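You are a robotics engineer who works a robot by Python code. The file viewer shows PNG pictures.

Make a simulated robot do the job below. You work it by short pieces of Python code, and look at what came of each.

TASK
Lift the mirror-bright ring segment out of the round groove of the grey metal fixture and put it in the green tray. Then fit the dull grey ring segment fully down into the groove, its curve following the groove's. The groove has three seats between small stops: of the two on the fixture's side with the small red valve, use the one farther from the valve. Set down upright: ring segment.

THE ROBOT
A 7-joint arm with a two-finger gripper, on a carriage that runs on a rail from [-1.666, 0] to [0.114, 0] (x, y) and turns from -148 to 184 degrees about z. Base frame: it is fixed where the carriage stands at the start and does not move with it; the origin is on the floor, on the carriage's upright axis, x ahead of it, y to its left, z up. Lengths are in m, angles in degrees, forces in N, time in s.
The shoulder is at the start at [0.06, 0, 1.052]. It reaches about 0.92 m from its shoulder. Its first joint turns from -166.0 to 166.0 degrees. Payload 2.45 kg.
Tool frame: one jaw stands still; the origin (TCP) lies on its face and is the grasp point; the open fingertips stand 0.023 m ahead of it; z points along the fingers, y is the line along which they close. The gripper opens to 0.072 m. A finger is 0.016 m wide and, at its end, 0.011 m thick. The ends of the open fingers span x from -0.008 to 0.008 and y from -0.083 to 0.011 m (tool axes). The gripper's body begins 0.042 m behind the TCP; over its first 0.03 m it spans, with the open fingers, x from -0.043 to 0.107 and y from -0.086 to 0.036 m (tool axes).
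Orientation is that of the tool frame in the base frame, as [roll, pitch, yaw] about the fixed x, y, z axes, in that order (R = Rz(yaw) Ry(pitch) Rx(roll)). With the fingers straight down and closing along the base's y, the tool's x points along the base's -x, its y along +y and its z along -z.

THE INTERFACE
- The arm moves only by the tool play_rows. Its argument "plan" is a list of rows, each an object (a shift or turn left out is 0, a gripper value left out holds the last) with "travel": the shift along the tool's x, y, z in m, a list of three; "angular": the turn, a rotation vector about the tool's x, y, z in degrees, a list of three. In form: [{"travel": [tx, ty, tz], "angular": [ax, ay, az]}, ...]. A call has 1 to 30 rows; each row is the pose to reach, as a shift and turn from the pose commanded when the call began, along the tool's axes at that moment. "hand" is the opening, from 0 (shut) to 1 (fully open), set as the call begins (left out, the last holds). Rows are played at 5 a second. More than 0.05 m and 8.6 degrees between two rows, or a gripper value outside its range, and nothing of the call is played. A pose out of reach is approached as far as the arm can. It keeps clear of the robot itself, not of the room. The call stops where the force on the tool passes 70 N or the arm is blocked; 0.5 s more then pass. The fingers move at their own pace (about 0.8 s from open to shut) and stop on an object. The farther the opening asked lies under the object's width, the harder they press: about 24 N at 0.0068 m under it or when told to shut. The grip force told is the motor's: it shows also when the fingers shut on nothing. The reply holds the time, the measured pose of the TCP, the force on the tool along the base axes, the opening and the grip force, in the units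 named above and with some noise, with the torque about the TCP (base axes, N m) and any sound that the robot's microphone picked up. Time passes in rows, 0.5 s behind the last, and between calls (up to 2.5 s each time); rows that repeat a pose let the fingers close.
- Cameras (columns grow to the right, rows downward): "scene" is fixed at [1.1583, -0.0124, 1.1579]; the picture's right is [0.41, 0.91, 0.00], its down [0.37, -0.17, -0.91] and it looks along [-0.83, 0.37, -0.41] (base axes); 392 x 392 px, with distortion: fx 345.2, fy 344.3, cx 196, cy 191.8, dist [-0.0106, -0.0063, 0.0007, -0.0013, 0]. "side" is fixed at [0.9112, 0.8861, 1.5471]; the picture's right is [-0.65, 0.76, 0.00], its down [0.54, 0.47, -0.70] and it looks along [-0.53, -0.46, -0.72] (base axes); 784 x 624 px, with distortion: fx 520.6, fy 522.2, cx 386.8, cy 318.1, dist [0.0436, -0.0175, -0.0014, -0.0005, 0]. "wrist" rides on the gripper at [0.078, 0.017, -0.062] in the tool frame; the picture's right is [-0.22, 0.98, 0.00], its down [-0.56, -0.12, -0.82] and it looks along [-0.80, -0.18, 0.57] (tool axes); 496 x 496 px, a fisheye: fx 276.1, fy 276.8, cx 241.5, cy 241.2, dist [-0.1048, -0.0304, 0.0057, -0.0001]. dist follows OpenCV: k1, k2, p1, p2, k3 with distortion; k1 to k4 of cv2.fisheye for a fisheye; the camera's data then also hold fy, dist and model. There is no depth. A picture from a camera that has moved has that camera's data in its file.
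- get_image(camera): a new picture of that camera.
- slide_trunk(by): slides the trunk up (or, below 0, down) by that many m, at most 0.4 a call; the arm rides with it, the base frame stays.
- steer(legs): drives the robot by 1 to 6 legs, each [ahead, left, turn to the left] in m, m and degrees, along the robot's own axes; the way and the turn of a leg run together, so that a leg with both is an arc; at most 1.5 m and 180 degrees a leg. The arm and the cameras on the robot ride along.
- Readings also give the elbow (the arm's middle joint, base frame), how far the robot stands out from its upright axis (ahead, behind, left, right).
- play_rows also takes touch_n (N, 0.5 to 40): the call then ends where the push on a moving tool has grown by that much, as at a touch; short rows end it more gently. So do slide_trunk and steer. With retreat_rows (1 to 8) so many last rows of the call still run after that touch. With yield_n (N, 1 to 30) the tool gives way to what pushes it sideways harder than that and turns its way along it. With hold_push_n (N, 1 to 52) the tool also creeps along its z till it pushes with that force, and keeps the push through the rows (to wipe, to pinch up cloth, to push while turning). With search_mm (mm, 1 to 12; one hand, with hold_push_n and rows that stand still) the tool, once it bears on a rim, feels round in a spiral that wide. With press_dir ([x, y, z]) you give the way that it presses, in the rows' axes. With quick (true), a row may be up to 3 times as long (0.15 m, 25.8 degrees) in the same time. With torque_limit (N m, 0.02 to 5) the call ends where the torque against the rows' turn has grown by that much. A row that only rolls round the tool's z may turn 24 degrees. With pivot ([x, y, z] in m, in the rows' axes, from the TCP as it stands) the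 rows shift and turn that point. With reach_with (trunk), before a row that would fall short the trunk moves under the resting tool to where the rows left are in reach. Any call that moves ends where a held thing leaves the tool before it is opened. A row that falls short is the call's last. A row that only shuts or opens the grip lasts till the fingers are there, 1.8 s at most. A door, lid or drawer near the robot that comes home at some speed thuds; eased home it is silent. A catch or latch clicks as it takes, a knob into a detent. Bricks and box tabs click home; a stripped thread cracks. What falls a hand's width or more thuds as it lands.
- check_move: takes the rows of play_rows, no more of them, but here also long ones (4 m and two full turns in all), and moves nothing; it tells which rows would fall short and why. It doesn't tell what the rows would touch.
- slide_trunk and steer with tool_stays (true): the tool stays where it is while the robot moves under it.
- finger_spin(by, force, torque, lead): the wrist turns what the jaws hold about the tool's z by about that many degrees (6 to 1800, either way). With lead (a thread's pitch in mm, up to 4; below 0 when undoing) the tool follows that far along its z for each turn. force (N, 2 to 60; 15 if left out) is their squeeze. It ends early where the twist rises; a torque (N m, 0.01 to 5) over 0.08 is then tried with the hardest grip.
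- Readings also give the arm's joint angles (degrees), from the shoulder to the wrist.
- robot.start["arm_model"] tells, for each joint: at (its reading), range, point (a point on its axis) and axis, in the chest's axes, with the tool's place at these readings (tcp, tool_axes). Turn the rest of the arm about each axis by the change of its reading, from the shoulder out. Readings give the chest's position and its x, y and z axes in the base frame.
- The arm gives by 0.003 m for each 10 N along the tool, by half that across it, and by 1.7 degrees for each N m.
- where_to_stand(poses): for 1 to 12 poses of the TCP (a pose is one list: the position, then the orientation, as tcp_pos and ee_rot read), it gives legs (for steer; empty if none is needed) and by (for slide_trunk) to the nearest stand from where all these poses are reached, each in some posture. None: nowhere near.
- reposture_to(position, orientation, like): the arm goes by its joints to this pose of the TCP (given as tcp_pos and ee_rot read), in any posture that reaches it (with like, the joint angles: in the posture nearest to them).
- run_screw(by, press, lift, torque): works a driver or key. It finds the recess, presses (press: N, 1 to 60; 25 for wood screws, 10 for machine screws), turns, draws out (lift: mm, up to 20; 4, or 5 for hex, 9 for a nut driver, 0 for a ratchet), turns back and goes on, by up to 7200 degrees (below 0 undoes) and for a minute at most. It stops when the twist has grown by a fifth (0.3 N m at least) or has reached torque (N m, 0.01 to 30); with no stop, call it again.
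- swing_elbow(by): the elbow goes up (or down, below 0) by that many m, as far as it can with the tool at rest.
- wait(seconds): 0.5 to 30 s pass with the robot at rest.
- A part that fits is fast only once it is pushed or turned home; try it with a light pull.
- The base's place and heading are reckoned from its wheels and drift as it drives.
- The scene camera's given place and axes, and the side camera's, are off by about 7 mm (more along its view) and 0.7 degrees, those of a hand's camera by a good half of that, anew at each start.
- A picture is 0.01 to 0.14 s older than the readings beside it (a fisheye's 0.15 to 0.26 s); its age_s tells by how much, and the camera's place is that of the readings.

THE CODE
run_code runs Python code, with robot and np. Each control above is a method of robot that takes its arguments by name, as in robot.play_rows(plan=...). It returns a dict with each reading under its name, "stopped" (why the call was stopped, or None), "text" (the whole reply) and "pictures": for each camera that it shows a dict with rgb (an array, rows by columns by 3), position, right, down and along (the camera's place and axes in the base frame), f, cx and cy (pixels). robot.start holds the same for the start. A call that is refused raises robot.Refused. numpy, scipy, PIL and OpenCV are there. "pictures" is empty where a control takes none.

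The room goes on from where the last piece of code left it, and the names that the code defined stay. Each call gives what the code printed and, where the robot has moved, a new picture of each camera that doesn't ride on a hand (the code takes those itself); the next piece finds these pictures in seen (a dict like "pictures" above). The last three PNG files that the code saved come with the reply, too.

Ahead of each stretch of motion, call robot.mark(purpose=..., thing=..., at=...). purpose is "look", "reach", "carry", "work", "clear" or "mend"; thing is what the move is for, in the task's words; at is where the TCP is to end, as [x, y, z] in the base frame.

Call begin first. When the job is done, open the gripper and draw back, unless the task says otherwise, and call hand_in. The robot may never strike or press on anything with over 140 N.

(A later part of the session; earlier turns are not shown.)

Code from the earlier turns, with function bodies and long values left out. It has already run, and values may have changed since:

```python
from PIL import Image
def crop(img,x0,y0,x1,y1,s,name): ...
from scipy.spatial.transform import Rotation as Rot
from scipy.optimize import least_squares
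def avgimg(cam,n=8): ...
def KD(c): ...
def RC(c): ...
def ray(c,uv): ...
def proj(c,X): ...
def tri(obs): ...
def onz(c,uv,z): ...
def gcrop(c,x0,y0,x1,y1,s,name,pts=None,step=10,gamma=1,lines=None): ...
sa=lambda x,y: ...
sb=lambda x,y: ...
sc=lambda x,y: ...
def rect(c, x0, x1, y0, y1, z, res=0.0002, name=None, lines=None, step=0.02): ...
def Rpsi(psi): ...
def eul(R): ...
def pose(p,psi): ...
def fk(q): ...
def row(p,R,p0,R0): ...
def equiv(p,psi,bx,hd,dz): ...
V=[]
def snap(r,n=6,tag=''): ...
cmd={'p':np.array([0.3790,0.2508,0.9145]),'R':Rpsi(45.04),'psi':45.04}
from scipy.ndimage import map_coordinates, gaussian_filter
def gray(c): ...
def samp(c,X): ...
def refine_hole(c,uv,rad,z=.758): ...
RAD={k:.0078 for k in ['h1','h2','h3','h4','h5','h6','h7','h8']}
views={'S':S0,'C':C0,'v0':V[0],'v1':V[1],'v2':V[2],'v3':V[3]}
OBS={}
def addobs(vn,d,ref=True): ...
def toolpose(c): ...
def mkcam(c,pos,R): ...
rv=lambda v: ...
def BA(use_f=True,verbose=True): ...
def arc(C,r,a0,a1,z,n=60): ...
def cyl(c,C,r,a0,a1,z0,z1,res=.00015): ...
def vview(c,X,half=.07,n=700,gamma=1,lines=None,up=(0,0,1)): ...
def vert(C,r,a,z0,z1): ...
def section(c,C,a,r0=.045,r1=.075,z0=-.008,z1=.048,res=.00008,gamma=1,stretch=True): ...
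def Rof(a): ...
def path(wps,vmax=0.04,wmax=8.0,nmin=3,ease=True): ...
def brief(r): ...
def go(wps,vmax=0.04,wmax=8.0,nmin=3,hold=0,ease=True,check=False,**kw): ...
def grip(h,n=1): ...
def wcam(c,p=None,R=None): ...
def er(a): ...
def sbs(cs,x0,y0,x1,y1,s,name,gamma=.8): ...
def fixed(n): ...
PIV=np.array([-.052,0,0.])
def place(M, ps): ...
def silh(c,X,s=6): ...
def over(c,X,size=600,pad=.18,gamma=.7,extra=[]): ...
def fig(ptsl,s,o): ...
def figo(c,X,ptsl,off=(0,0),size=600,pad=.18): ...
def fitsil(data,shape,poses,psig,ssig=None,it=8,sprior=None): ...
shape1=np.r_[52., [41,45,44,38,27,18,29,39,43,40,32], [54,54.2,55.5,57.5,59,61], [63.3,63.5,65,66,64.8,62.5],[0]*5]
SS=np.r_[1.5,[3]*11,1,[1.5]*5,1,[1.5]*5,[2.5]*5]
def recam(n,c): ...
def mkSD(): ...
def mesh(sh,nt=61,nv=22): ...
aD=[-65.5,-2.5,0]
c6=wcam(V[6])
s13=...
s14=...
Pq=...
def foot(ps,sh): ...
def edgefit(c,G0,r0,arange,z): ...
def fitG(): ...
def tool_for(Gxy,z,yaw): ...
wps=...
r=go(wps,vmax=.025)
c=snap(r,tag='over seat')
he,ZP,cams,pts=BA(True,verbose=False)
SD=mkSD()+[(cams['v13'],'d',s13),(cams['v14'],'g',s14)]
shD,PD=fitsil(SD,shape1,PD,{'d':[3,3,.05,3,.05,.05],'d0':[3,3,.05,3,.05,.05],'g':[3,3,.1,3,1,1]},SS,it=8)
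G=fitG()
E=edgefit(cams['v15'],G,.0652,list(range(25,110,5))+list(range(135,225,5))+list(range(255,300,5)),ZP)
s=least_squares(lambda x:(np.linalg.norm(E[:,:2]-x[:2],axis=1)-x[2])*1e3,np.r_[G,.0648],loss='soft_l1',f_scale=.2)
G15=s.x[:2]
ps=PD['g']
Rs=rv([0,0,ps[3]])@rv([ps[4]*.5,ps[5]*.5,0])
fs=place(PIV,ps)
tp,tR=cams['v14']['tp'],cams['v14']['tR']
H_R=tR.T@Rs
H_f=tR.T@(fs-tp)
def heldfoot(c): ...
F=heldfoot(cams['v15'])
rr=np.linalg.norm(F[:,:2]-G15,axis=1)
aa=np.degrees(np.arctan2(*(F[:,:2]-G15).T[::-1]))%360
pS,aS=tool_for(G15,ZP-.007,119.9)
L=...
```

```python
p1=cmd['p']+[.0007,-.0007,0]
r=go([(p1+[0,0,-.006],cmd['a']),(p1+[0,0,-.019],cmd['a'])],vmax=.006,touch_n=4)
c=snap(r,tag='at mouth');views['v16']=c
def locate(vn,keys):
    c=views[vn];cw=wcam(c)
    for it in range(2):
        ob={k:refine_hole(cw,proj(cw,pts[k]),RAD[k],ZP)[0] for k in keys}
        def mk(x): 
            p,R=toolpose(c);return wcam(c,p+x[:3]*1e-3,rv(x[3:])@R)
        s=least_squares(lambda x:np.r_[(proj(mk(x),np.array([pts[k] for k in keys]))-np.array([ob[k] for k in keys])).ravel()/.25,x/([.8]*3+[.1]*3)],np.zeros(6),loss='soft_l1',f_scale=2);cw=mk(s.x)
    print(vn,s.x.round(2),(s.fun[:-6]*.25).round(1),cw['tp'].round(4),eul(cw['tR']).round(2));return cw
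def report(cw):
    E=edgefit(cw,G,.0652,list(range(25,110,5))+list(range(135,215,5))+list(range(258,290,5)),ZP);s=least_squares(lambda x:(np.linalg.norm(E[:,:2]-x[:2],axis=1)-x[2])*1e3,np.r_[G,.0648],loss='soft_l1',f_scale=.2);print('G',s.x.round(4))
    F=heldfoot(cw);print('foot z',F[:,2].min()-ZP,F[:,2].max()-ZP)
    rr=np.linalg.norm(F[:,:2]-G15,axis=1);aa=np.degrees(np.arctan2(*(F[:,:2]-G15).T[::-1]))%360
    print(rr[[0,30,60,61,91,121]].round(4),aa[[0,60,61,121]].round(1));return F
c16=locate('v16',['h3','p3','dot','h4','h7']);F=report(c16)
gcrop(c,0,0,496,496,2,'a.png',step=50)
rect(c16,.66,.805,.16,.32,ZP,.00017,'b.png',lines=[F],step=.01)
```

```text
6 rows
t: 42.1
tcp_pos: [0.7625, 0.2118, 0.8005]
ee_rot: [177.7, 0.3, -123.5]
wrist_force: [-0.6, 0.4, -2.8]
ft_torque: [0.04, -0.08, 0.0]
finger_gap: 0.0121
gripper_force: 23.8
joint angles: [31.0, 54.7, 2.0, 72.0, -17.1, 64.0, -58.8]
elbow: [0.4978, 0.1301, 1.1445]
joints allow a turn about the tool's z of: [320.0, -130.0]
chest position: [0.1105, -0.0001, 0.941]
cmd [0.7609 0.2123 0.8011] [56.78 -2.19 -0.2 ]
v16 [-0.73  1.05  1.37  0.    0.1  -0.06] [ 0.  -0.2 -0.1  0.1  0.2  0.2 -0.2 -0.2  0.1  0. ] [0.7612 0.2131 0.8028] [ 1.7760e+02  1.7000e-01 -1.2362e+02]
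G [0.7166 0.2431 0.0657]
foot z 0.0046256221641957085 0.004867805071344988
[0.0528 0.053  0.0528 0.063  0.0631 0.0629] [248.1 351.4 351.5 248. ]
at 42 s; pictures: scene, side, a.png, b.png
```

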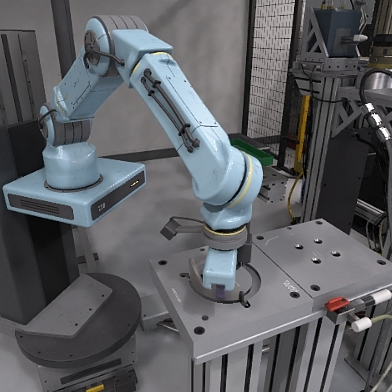

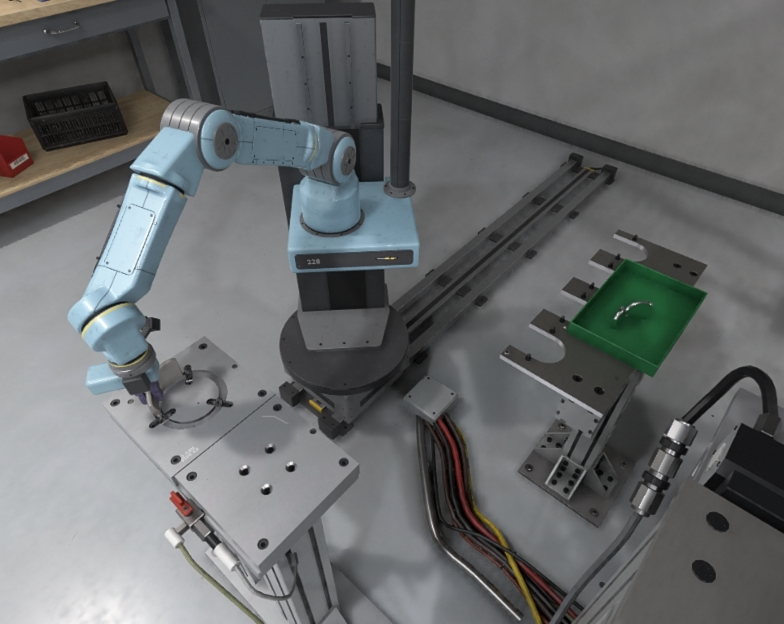

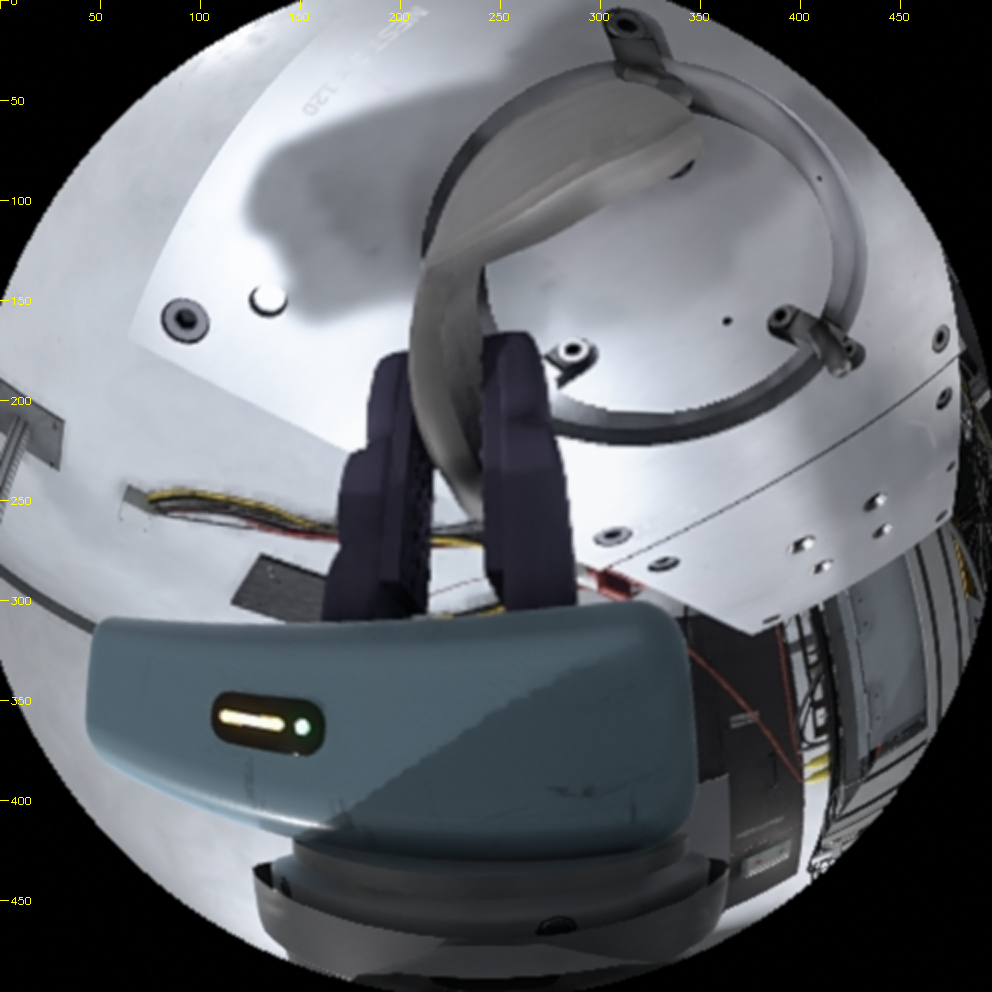

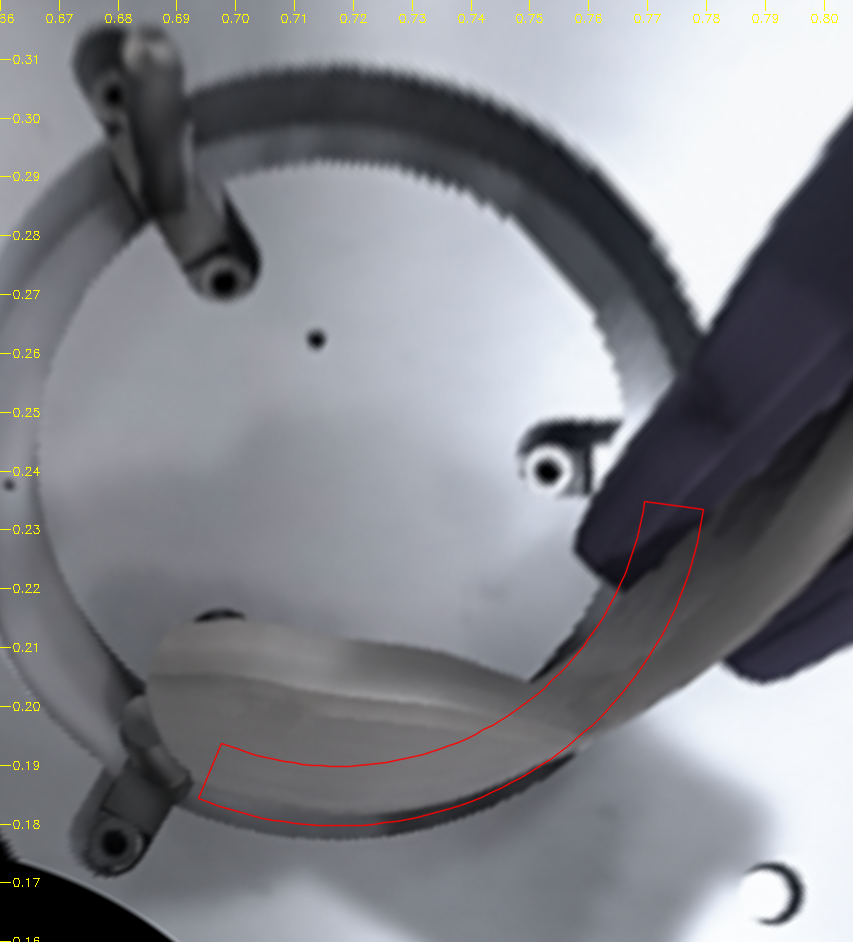

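```python
robot.mark(purpose="work",thing="dull grey ring segment",at=[float(cmd['p'][0]),float(cmd['p'][1]),0.790])
pxy=cmd['p'].copy()
r=go([(pxy+[0,0,-.018],cmd['a'])],vmax=.0022,ease=False,hold=1,touch_n=10)
c=snap(r,tag='seated');views['v17']=c
c17=locate('v17',['h3','p3','dot','h4','h7']);F=report(c17)
sbs([V[16],V[17]],170,0,380,270,3.8,'a.png',gamma=.8)
rect(c17,.66,.805,.16,.32,ZP,.00017,'b.png',lines=[F],step=.01)
```

```text
10 rows
t: 44.5
tcp_pos: [0.7624, 0.2127, 0.7899]
ee_rot: [177.9, 0.1, -123.3]
wrist_force: [-0.4, 0.5, -2.1]
ft_torque: [0.04, -0.04, 0.01]
finger_gap: 0.0121
gripper_force: 23.9
joint angles: [30.8, 55.6, 2.0, 72.1, -16.9, 62.8, -58.4]
elbow: [0.5013, 0.1321, 1.1419]
joints allow a turn about the tool's z of: [320.0, -130.0]
chest position: [0.1105, -0.0001, 0.9409]
stopped in row 9: the force on the tool changed by as much as was asked; the commanded pose now lies on the row's line, as far along as the tool got
STOPPED stopped in row 9: the force on the tool changed by as much as was asked; the commanded pose now lies on the row's line, as far along as the tool got
cmd [0.7624 0.2127 0.7899] [56.78 -2.19 -0.2 ]
v17 [-1.2   0.35  0.24 -0.02  0.18 -0.08] [ 0.1 -0.3 -0.2  0.2  0.2  0.3 -0.1 -0.3  0.1 -0.1] [0.7612 0.2133 0.7908] [ 1.7786e+02  1.0000e-02 -1.2344e+02]
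G [0.7166 0.2432 0.0657]
foot z -0.007326345025972958 -0.007152464295265504
[0.0528 0.0531 0.0529 0.063  0.0632 0.063 ] [248.4 351.5 351.6 248.3]
at 44 s; pictures: scene, side, a.png, b.png
```

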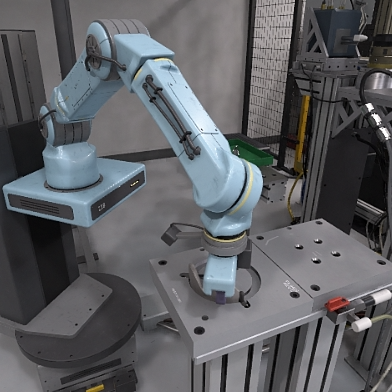

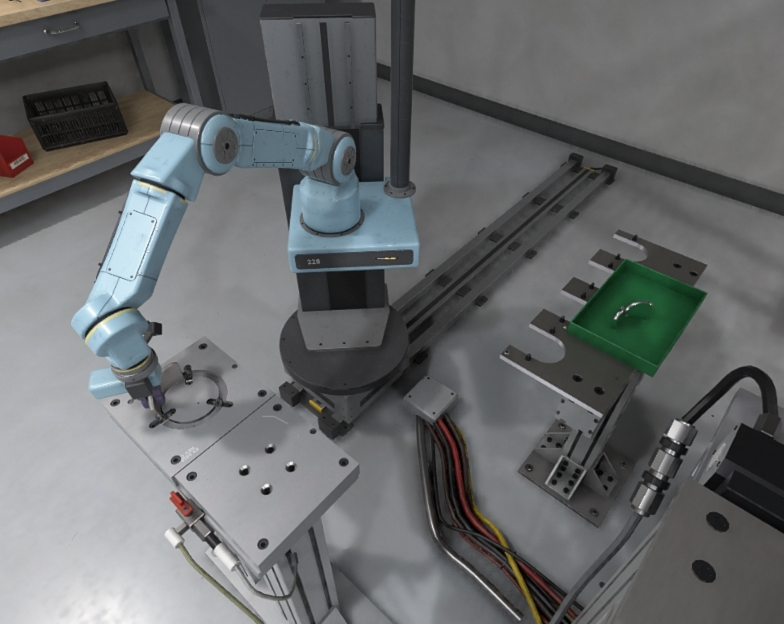

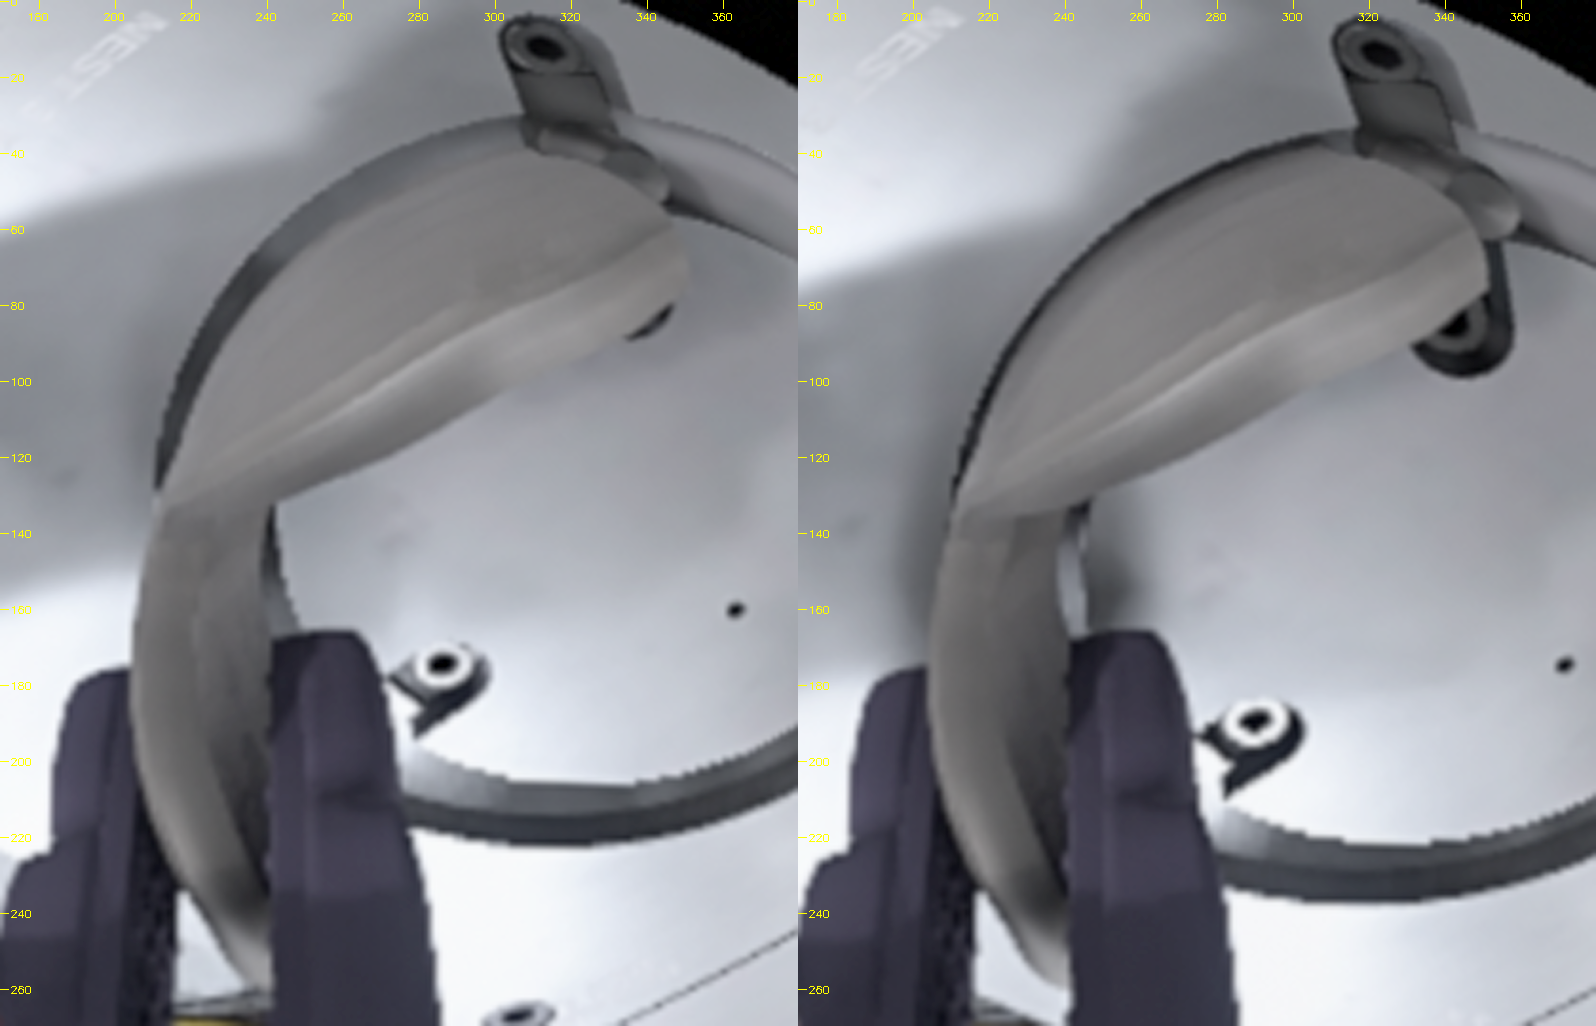

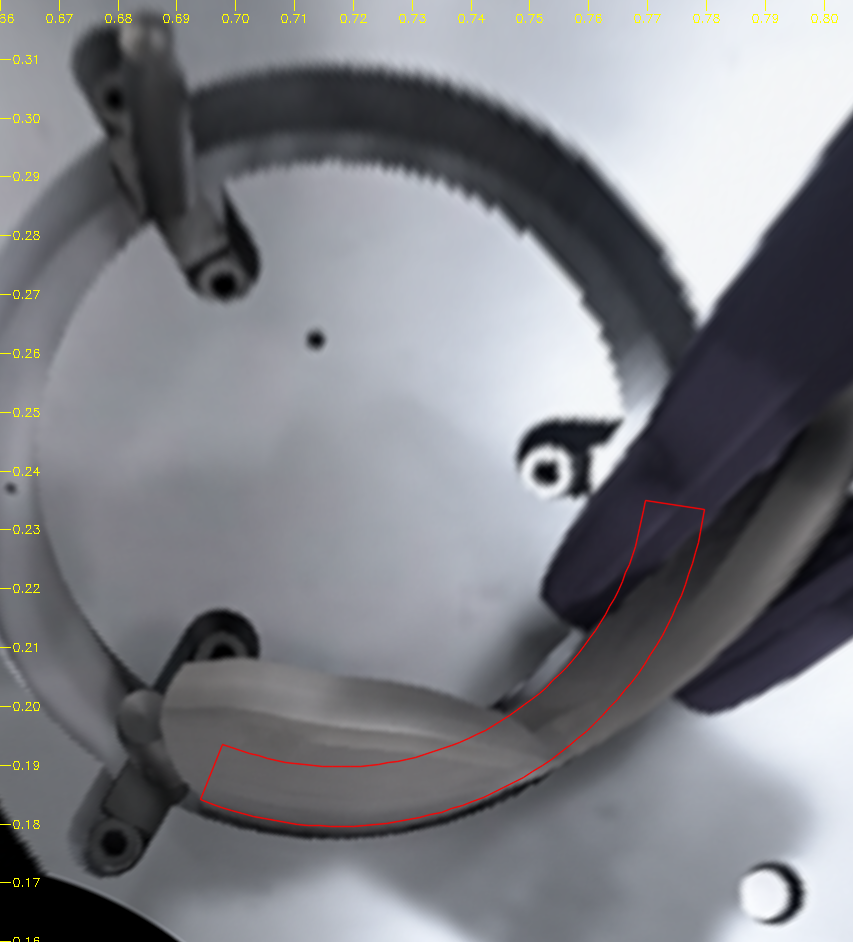

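```python
cmd['p']=np.array([pxy[0],pxy[1],.7902])
robot.mark(purpose="clear",thing="dull grey ring segment",at=[0.72,0.225,0.89])
r=grip(0.27,1)
c=snap(r,tag='released');views['v18']=c
sbs([V[17],V[18]],170,0,380,270,3.8,'a.png',gamma=.8)
q=cmd['p']-er(326.5)*.0015
r=go([(q+[0,0,.012],cmd['a']),(q+[0,0,.045],cmd['a']),([.72,.225,.89],[cmd['a'][0],0,0])],vmax=.022)
c=snap(r,tag='clear');views['v19']=c
gcrop(c,160,0,380,180,5,'b.png')
S4=fixed('S');C4=fixed('C');MD=mesh(shD);psT=np.r_[G15,ZP-.0073,119.9,0,0]
c19=locate('v19',['h3','p3','dot','h4','h7'])
Image.fromarray(np.hstack([over(k,place(MD,psT)) for k in (S4,C4,c19)])).save('c.png')
```

```text
t: 45.0
tcp_pos: [0.7624, 0.2128, 0.7901]
ee_rot: [177.9, 0.2, -123.3]
wrist_force: [-0.3, 0.7, -0.7]
mean force: [-0.22, -0.25, -0.69]
ft_torque: [-0.01, -0.03, -0.03]
finger_gap: 0.0188
gripper_force: 0.1
joint angles: [30.8, 55.6, 2.0, 72.1, -16.9, 62.7, -58.4]
elbow: [0.5013, 0.1321, 1.1419]
joints allow a turn about the tool's z of: [320.0, -130.0]
chest position: [0.1104, -0.0001, 0.941]
8 rows
t: 47.1
tcp_pos: [0.7202, 0.2258, 0.8898]
ee_rot: [-180.0, 0.1, -123.3]
wrist_force: [0.2, 0.0, 0.1]
ft_torque: [0.03, -0.01, 0.01]
finger_gap: 0.0188
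gripper_force: 0.0
joint angles: [27.7, 42.5, 1.0, 80.3, -19.0, 67.0, -56.7]
elbow: [0.442, 0.1316, 1.2157]
joints allow a turn about the tool's z of: [330.0, -140.0]
chest position: [0.1104, -0.0001, 0.941]
cmd [0.72  0.225 0.89 ] [56.78 -0.    0.  ]
v19 [-0.74  0.87 -1.41 -0.02  0.09 -0.23] [-0.   0.   0.1  0.1  0.9  0.1 -2.  -2.1 -0.1  0.2] [0.72   0.226  0.8891] [ 1.7995e+02  1.5000e-01 -1.2345e+02]
at 47 s; pictures: scene, side, a.png, b.png, c.png
```

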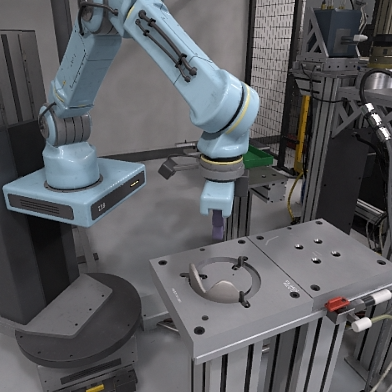

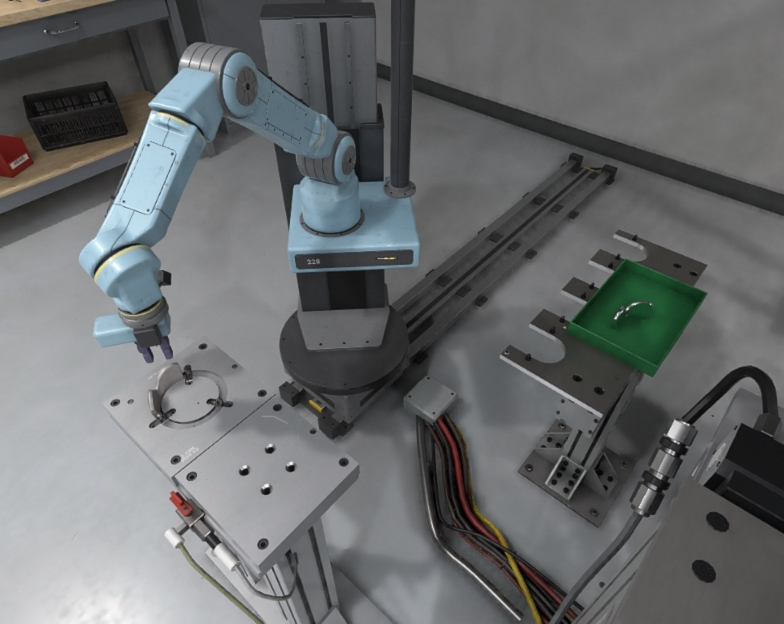

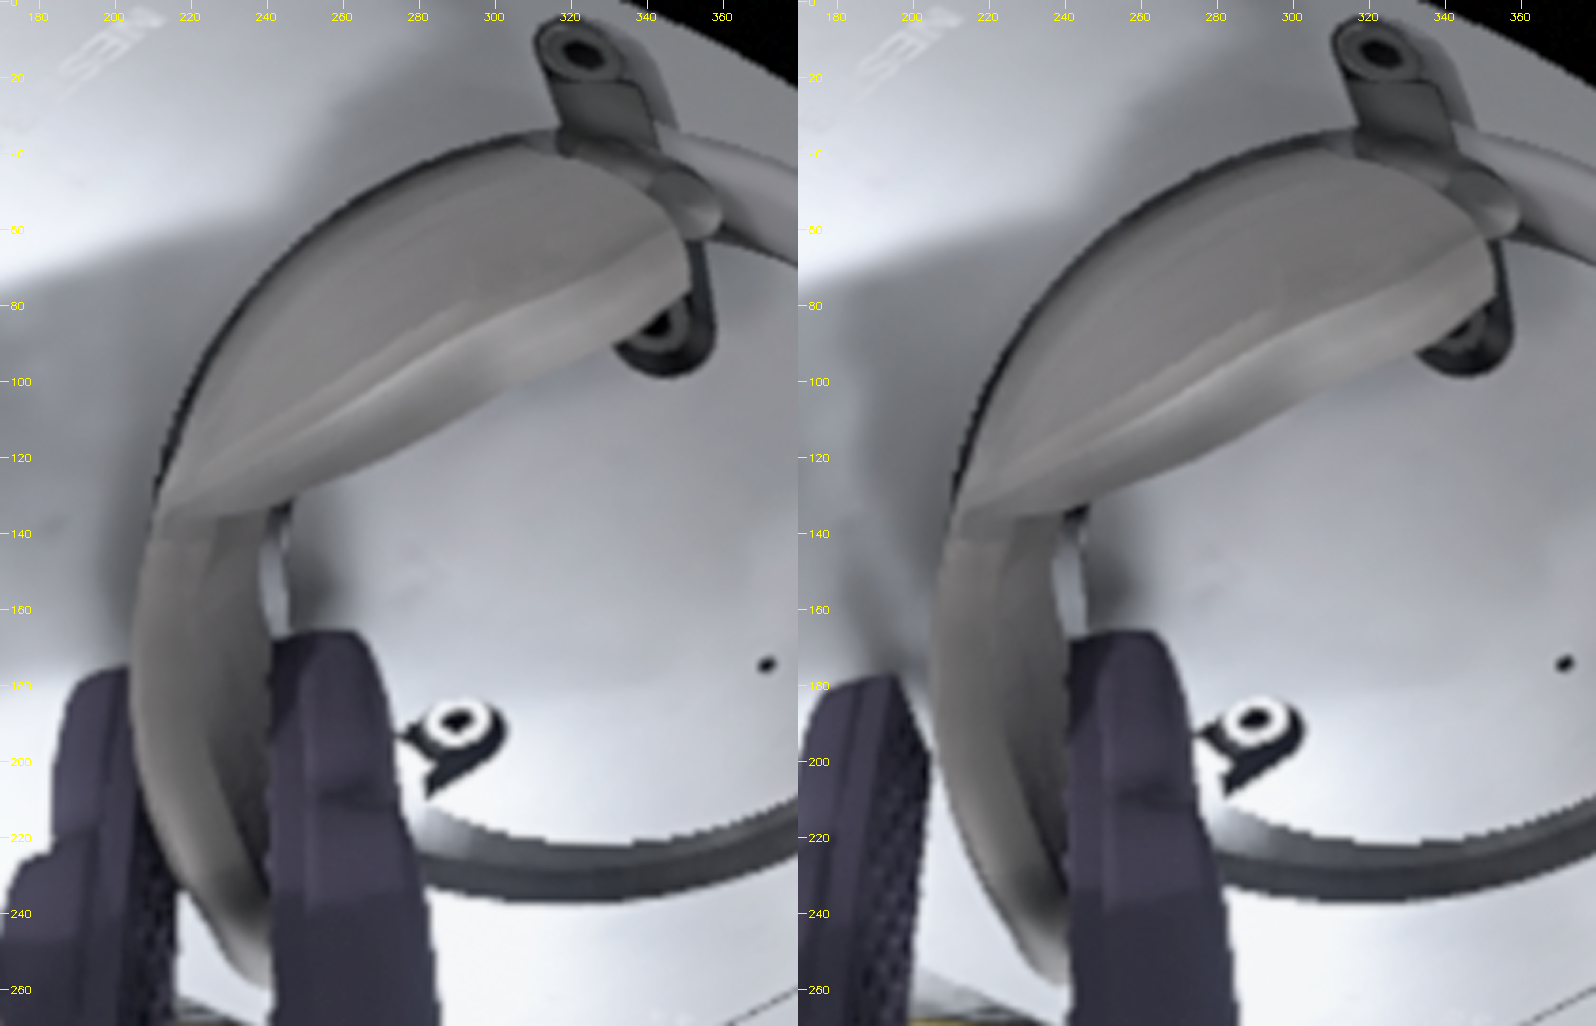

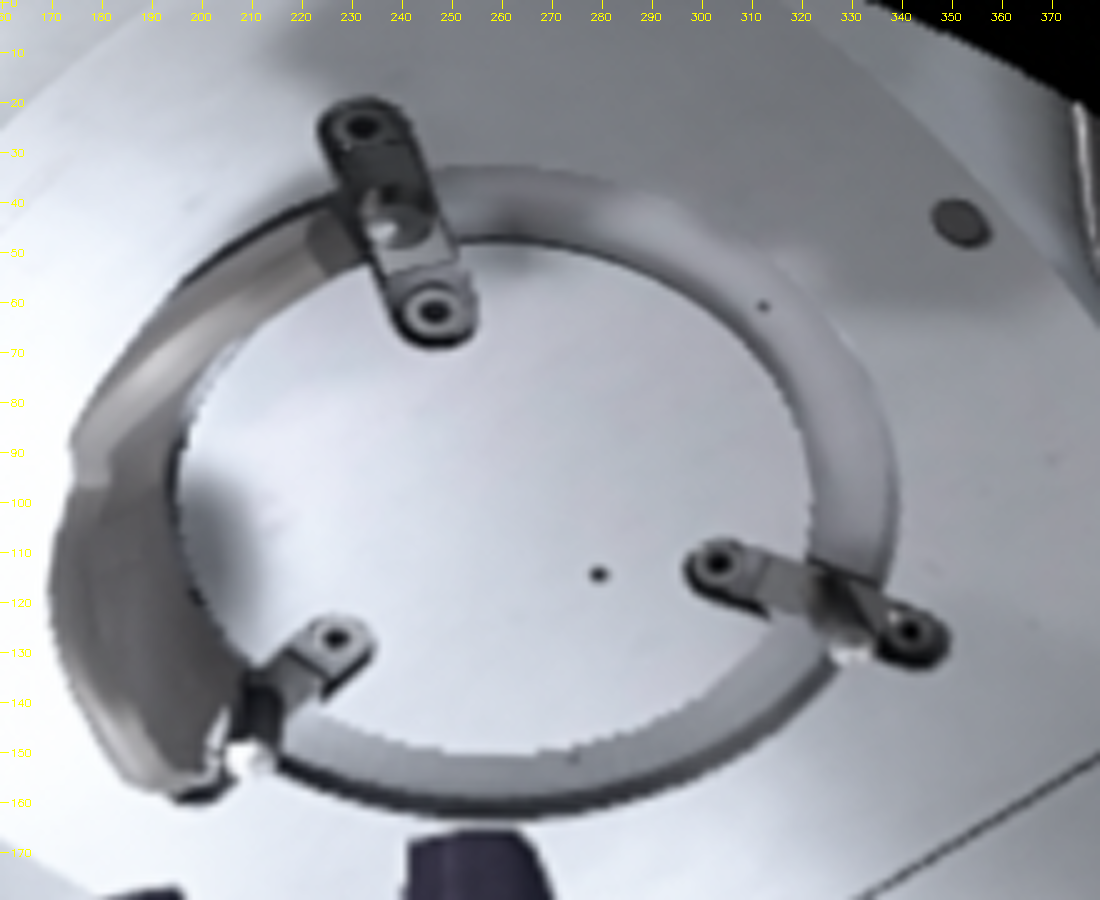

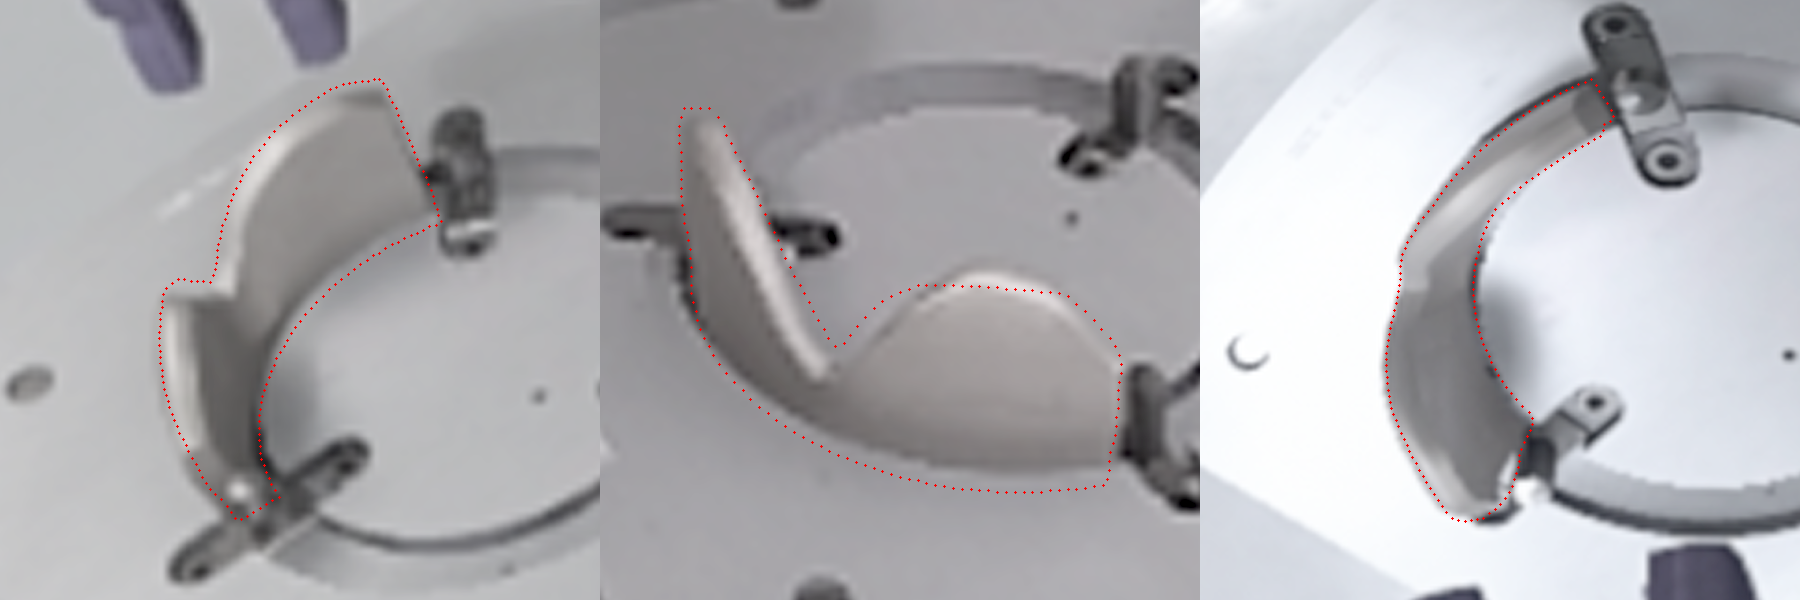

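```python
robot.mark(purpose="clear",thing="dull grey ring segment",at=[0.66,0.23,0.925])
r=go([([.66,.23,.925],cmd['a'])],vmax=.03,hand=1.0)
S5=fixed('S');C5=fixed('C')
Image.fromarray(np.vstack([np.hstack([vview(k,[-.12,.755,.685],half=.17,n=600,gamma=.7) for k in (cams['S'],S5)]),np.hstack([vview(k,[.76,.29,.765],half=.16,n=600) for k in (cams['C'],C5)])])).save('a.png')
```

```text
4 rows
t: 48.2
tcp_pos: [0.6595, 0.2312, 0.9246]
ee_rot: [-180.0, 0.2, -123.3]
wrist_force: [0.1, -0.6, -0.1]
ft_torque: [-0.02, -0.01, -0.01]
finger_gap: 0.072
gripper_force: 0.0
joint angles: [25.5, 32.9, 1.2, 92.1, -18.1, 64.1, -53.1]
elbow: [0.3908, 0.1269, 1.2619]
joints allow a turn about the tool's z of: [330.0, -140.0]
chest position: [0.1104, -0.0002, 0.941]
cmd [0.66  0.23  0.925] [56.78 -0.    0.  ]
at 48 s; pictures: scene, side, a.png
```

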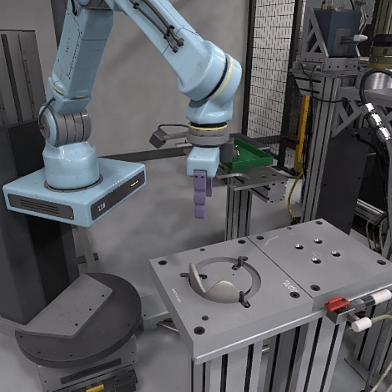

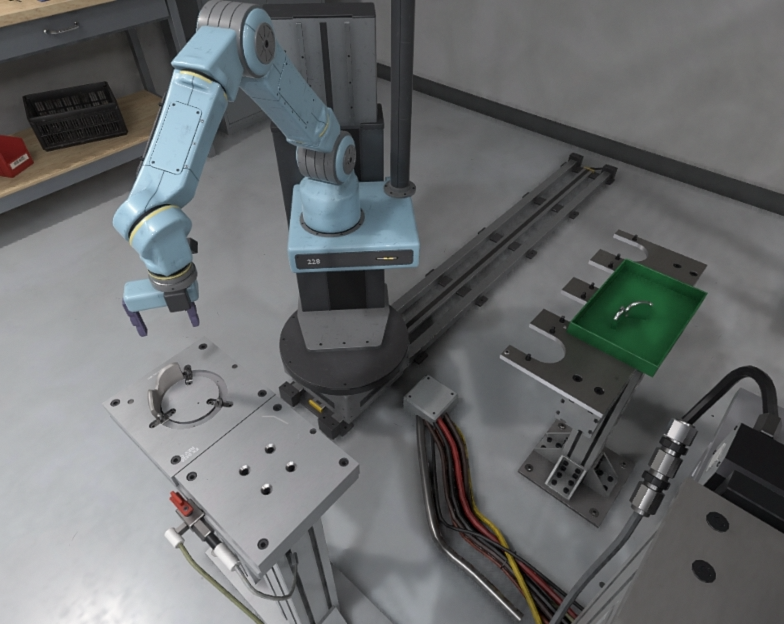

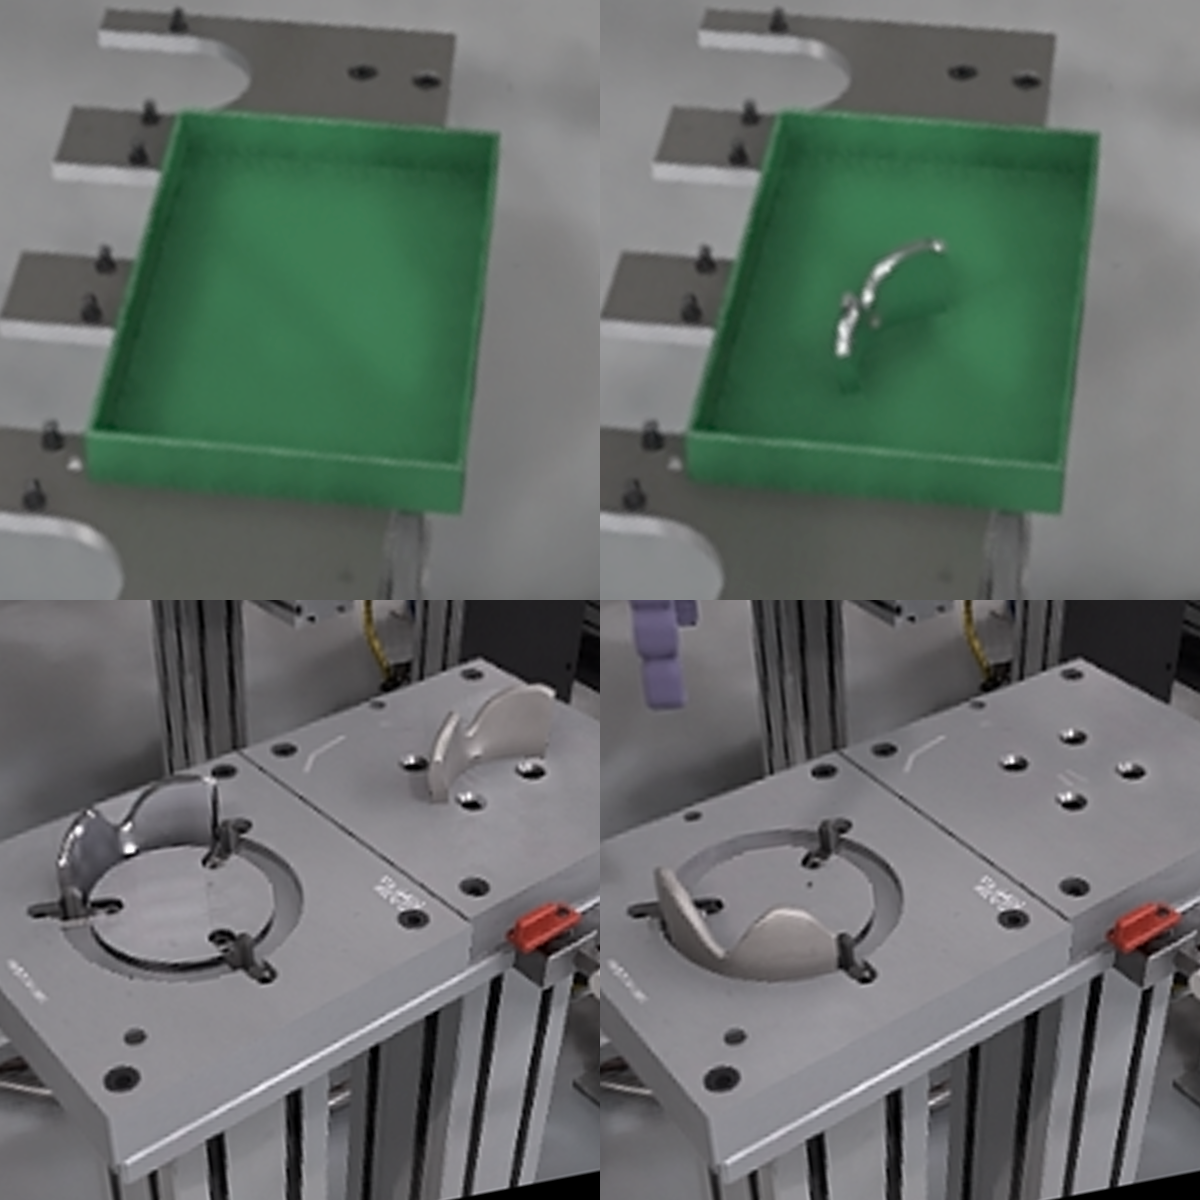

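Request:
hand_in()

```text
Handed in.
```

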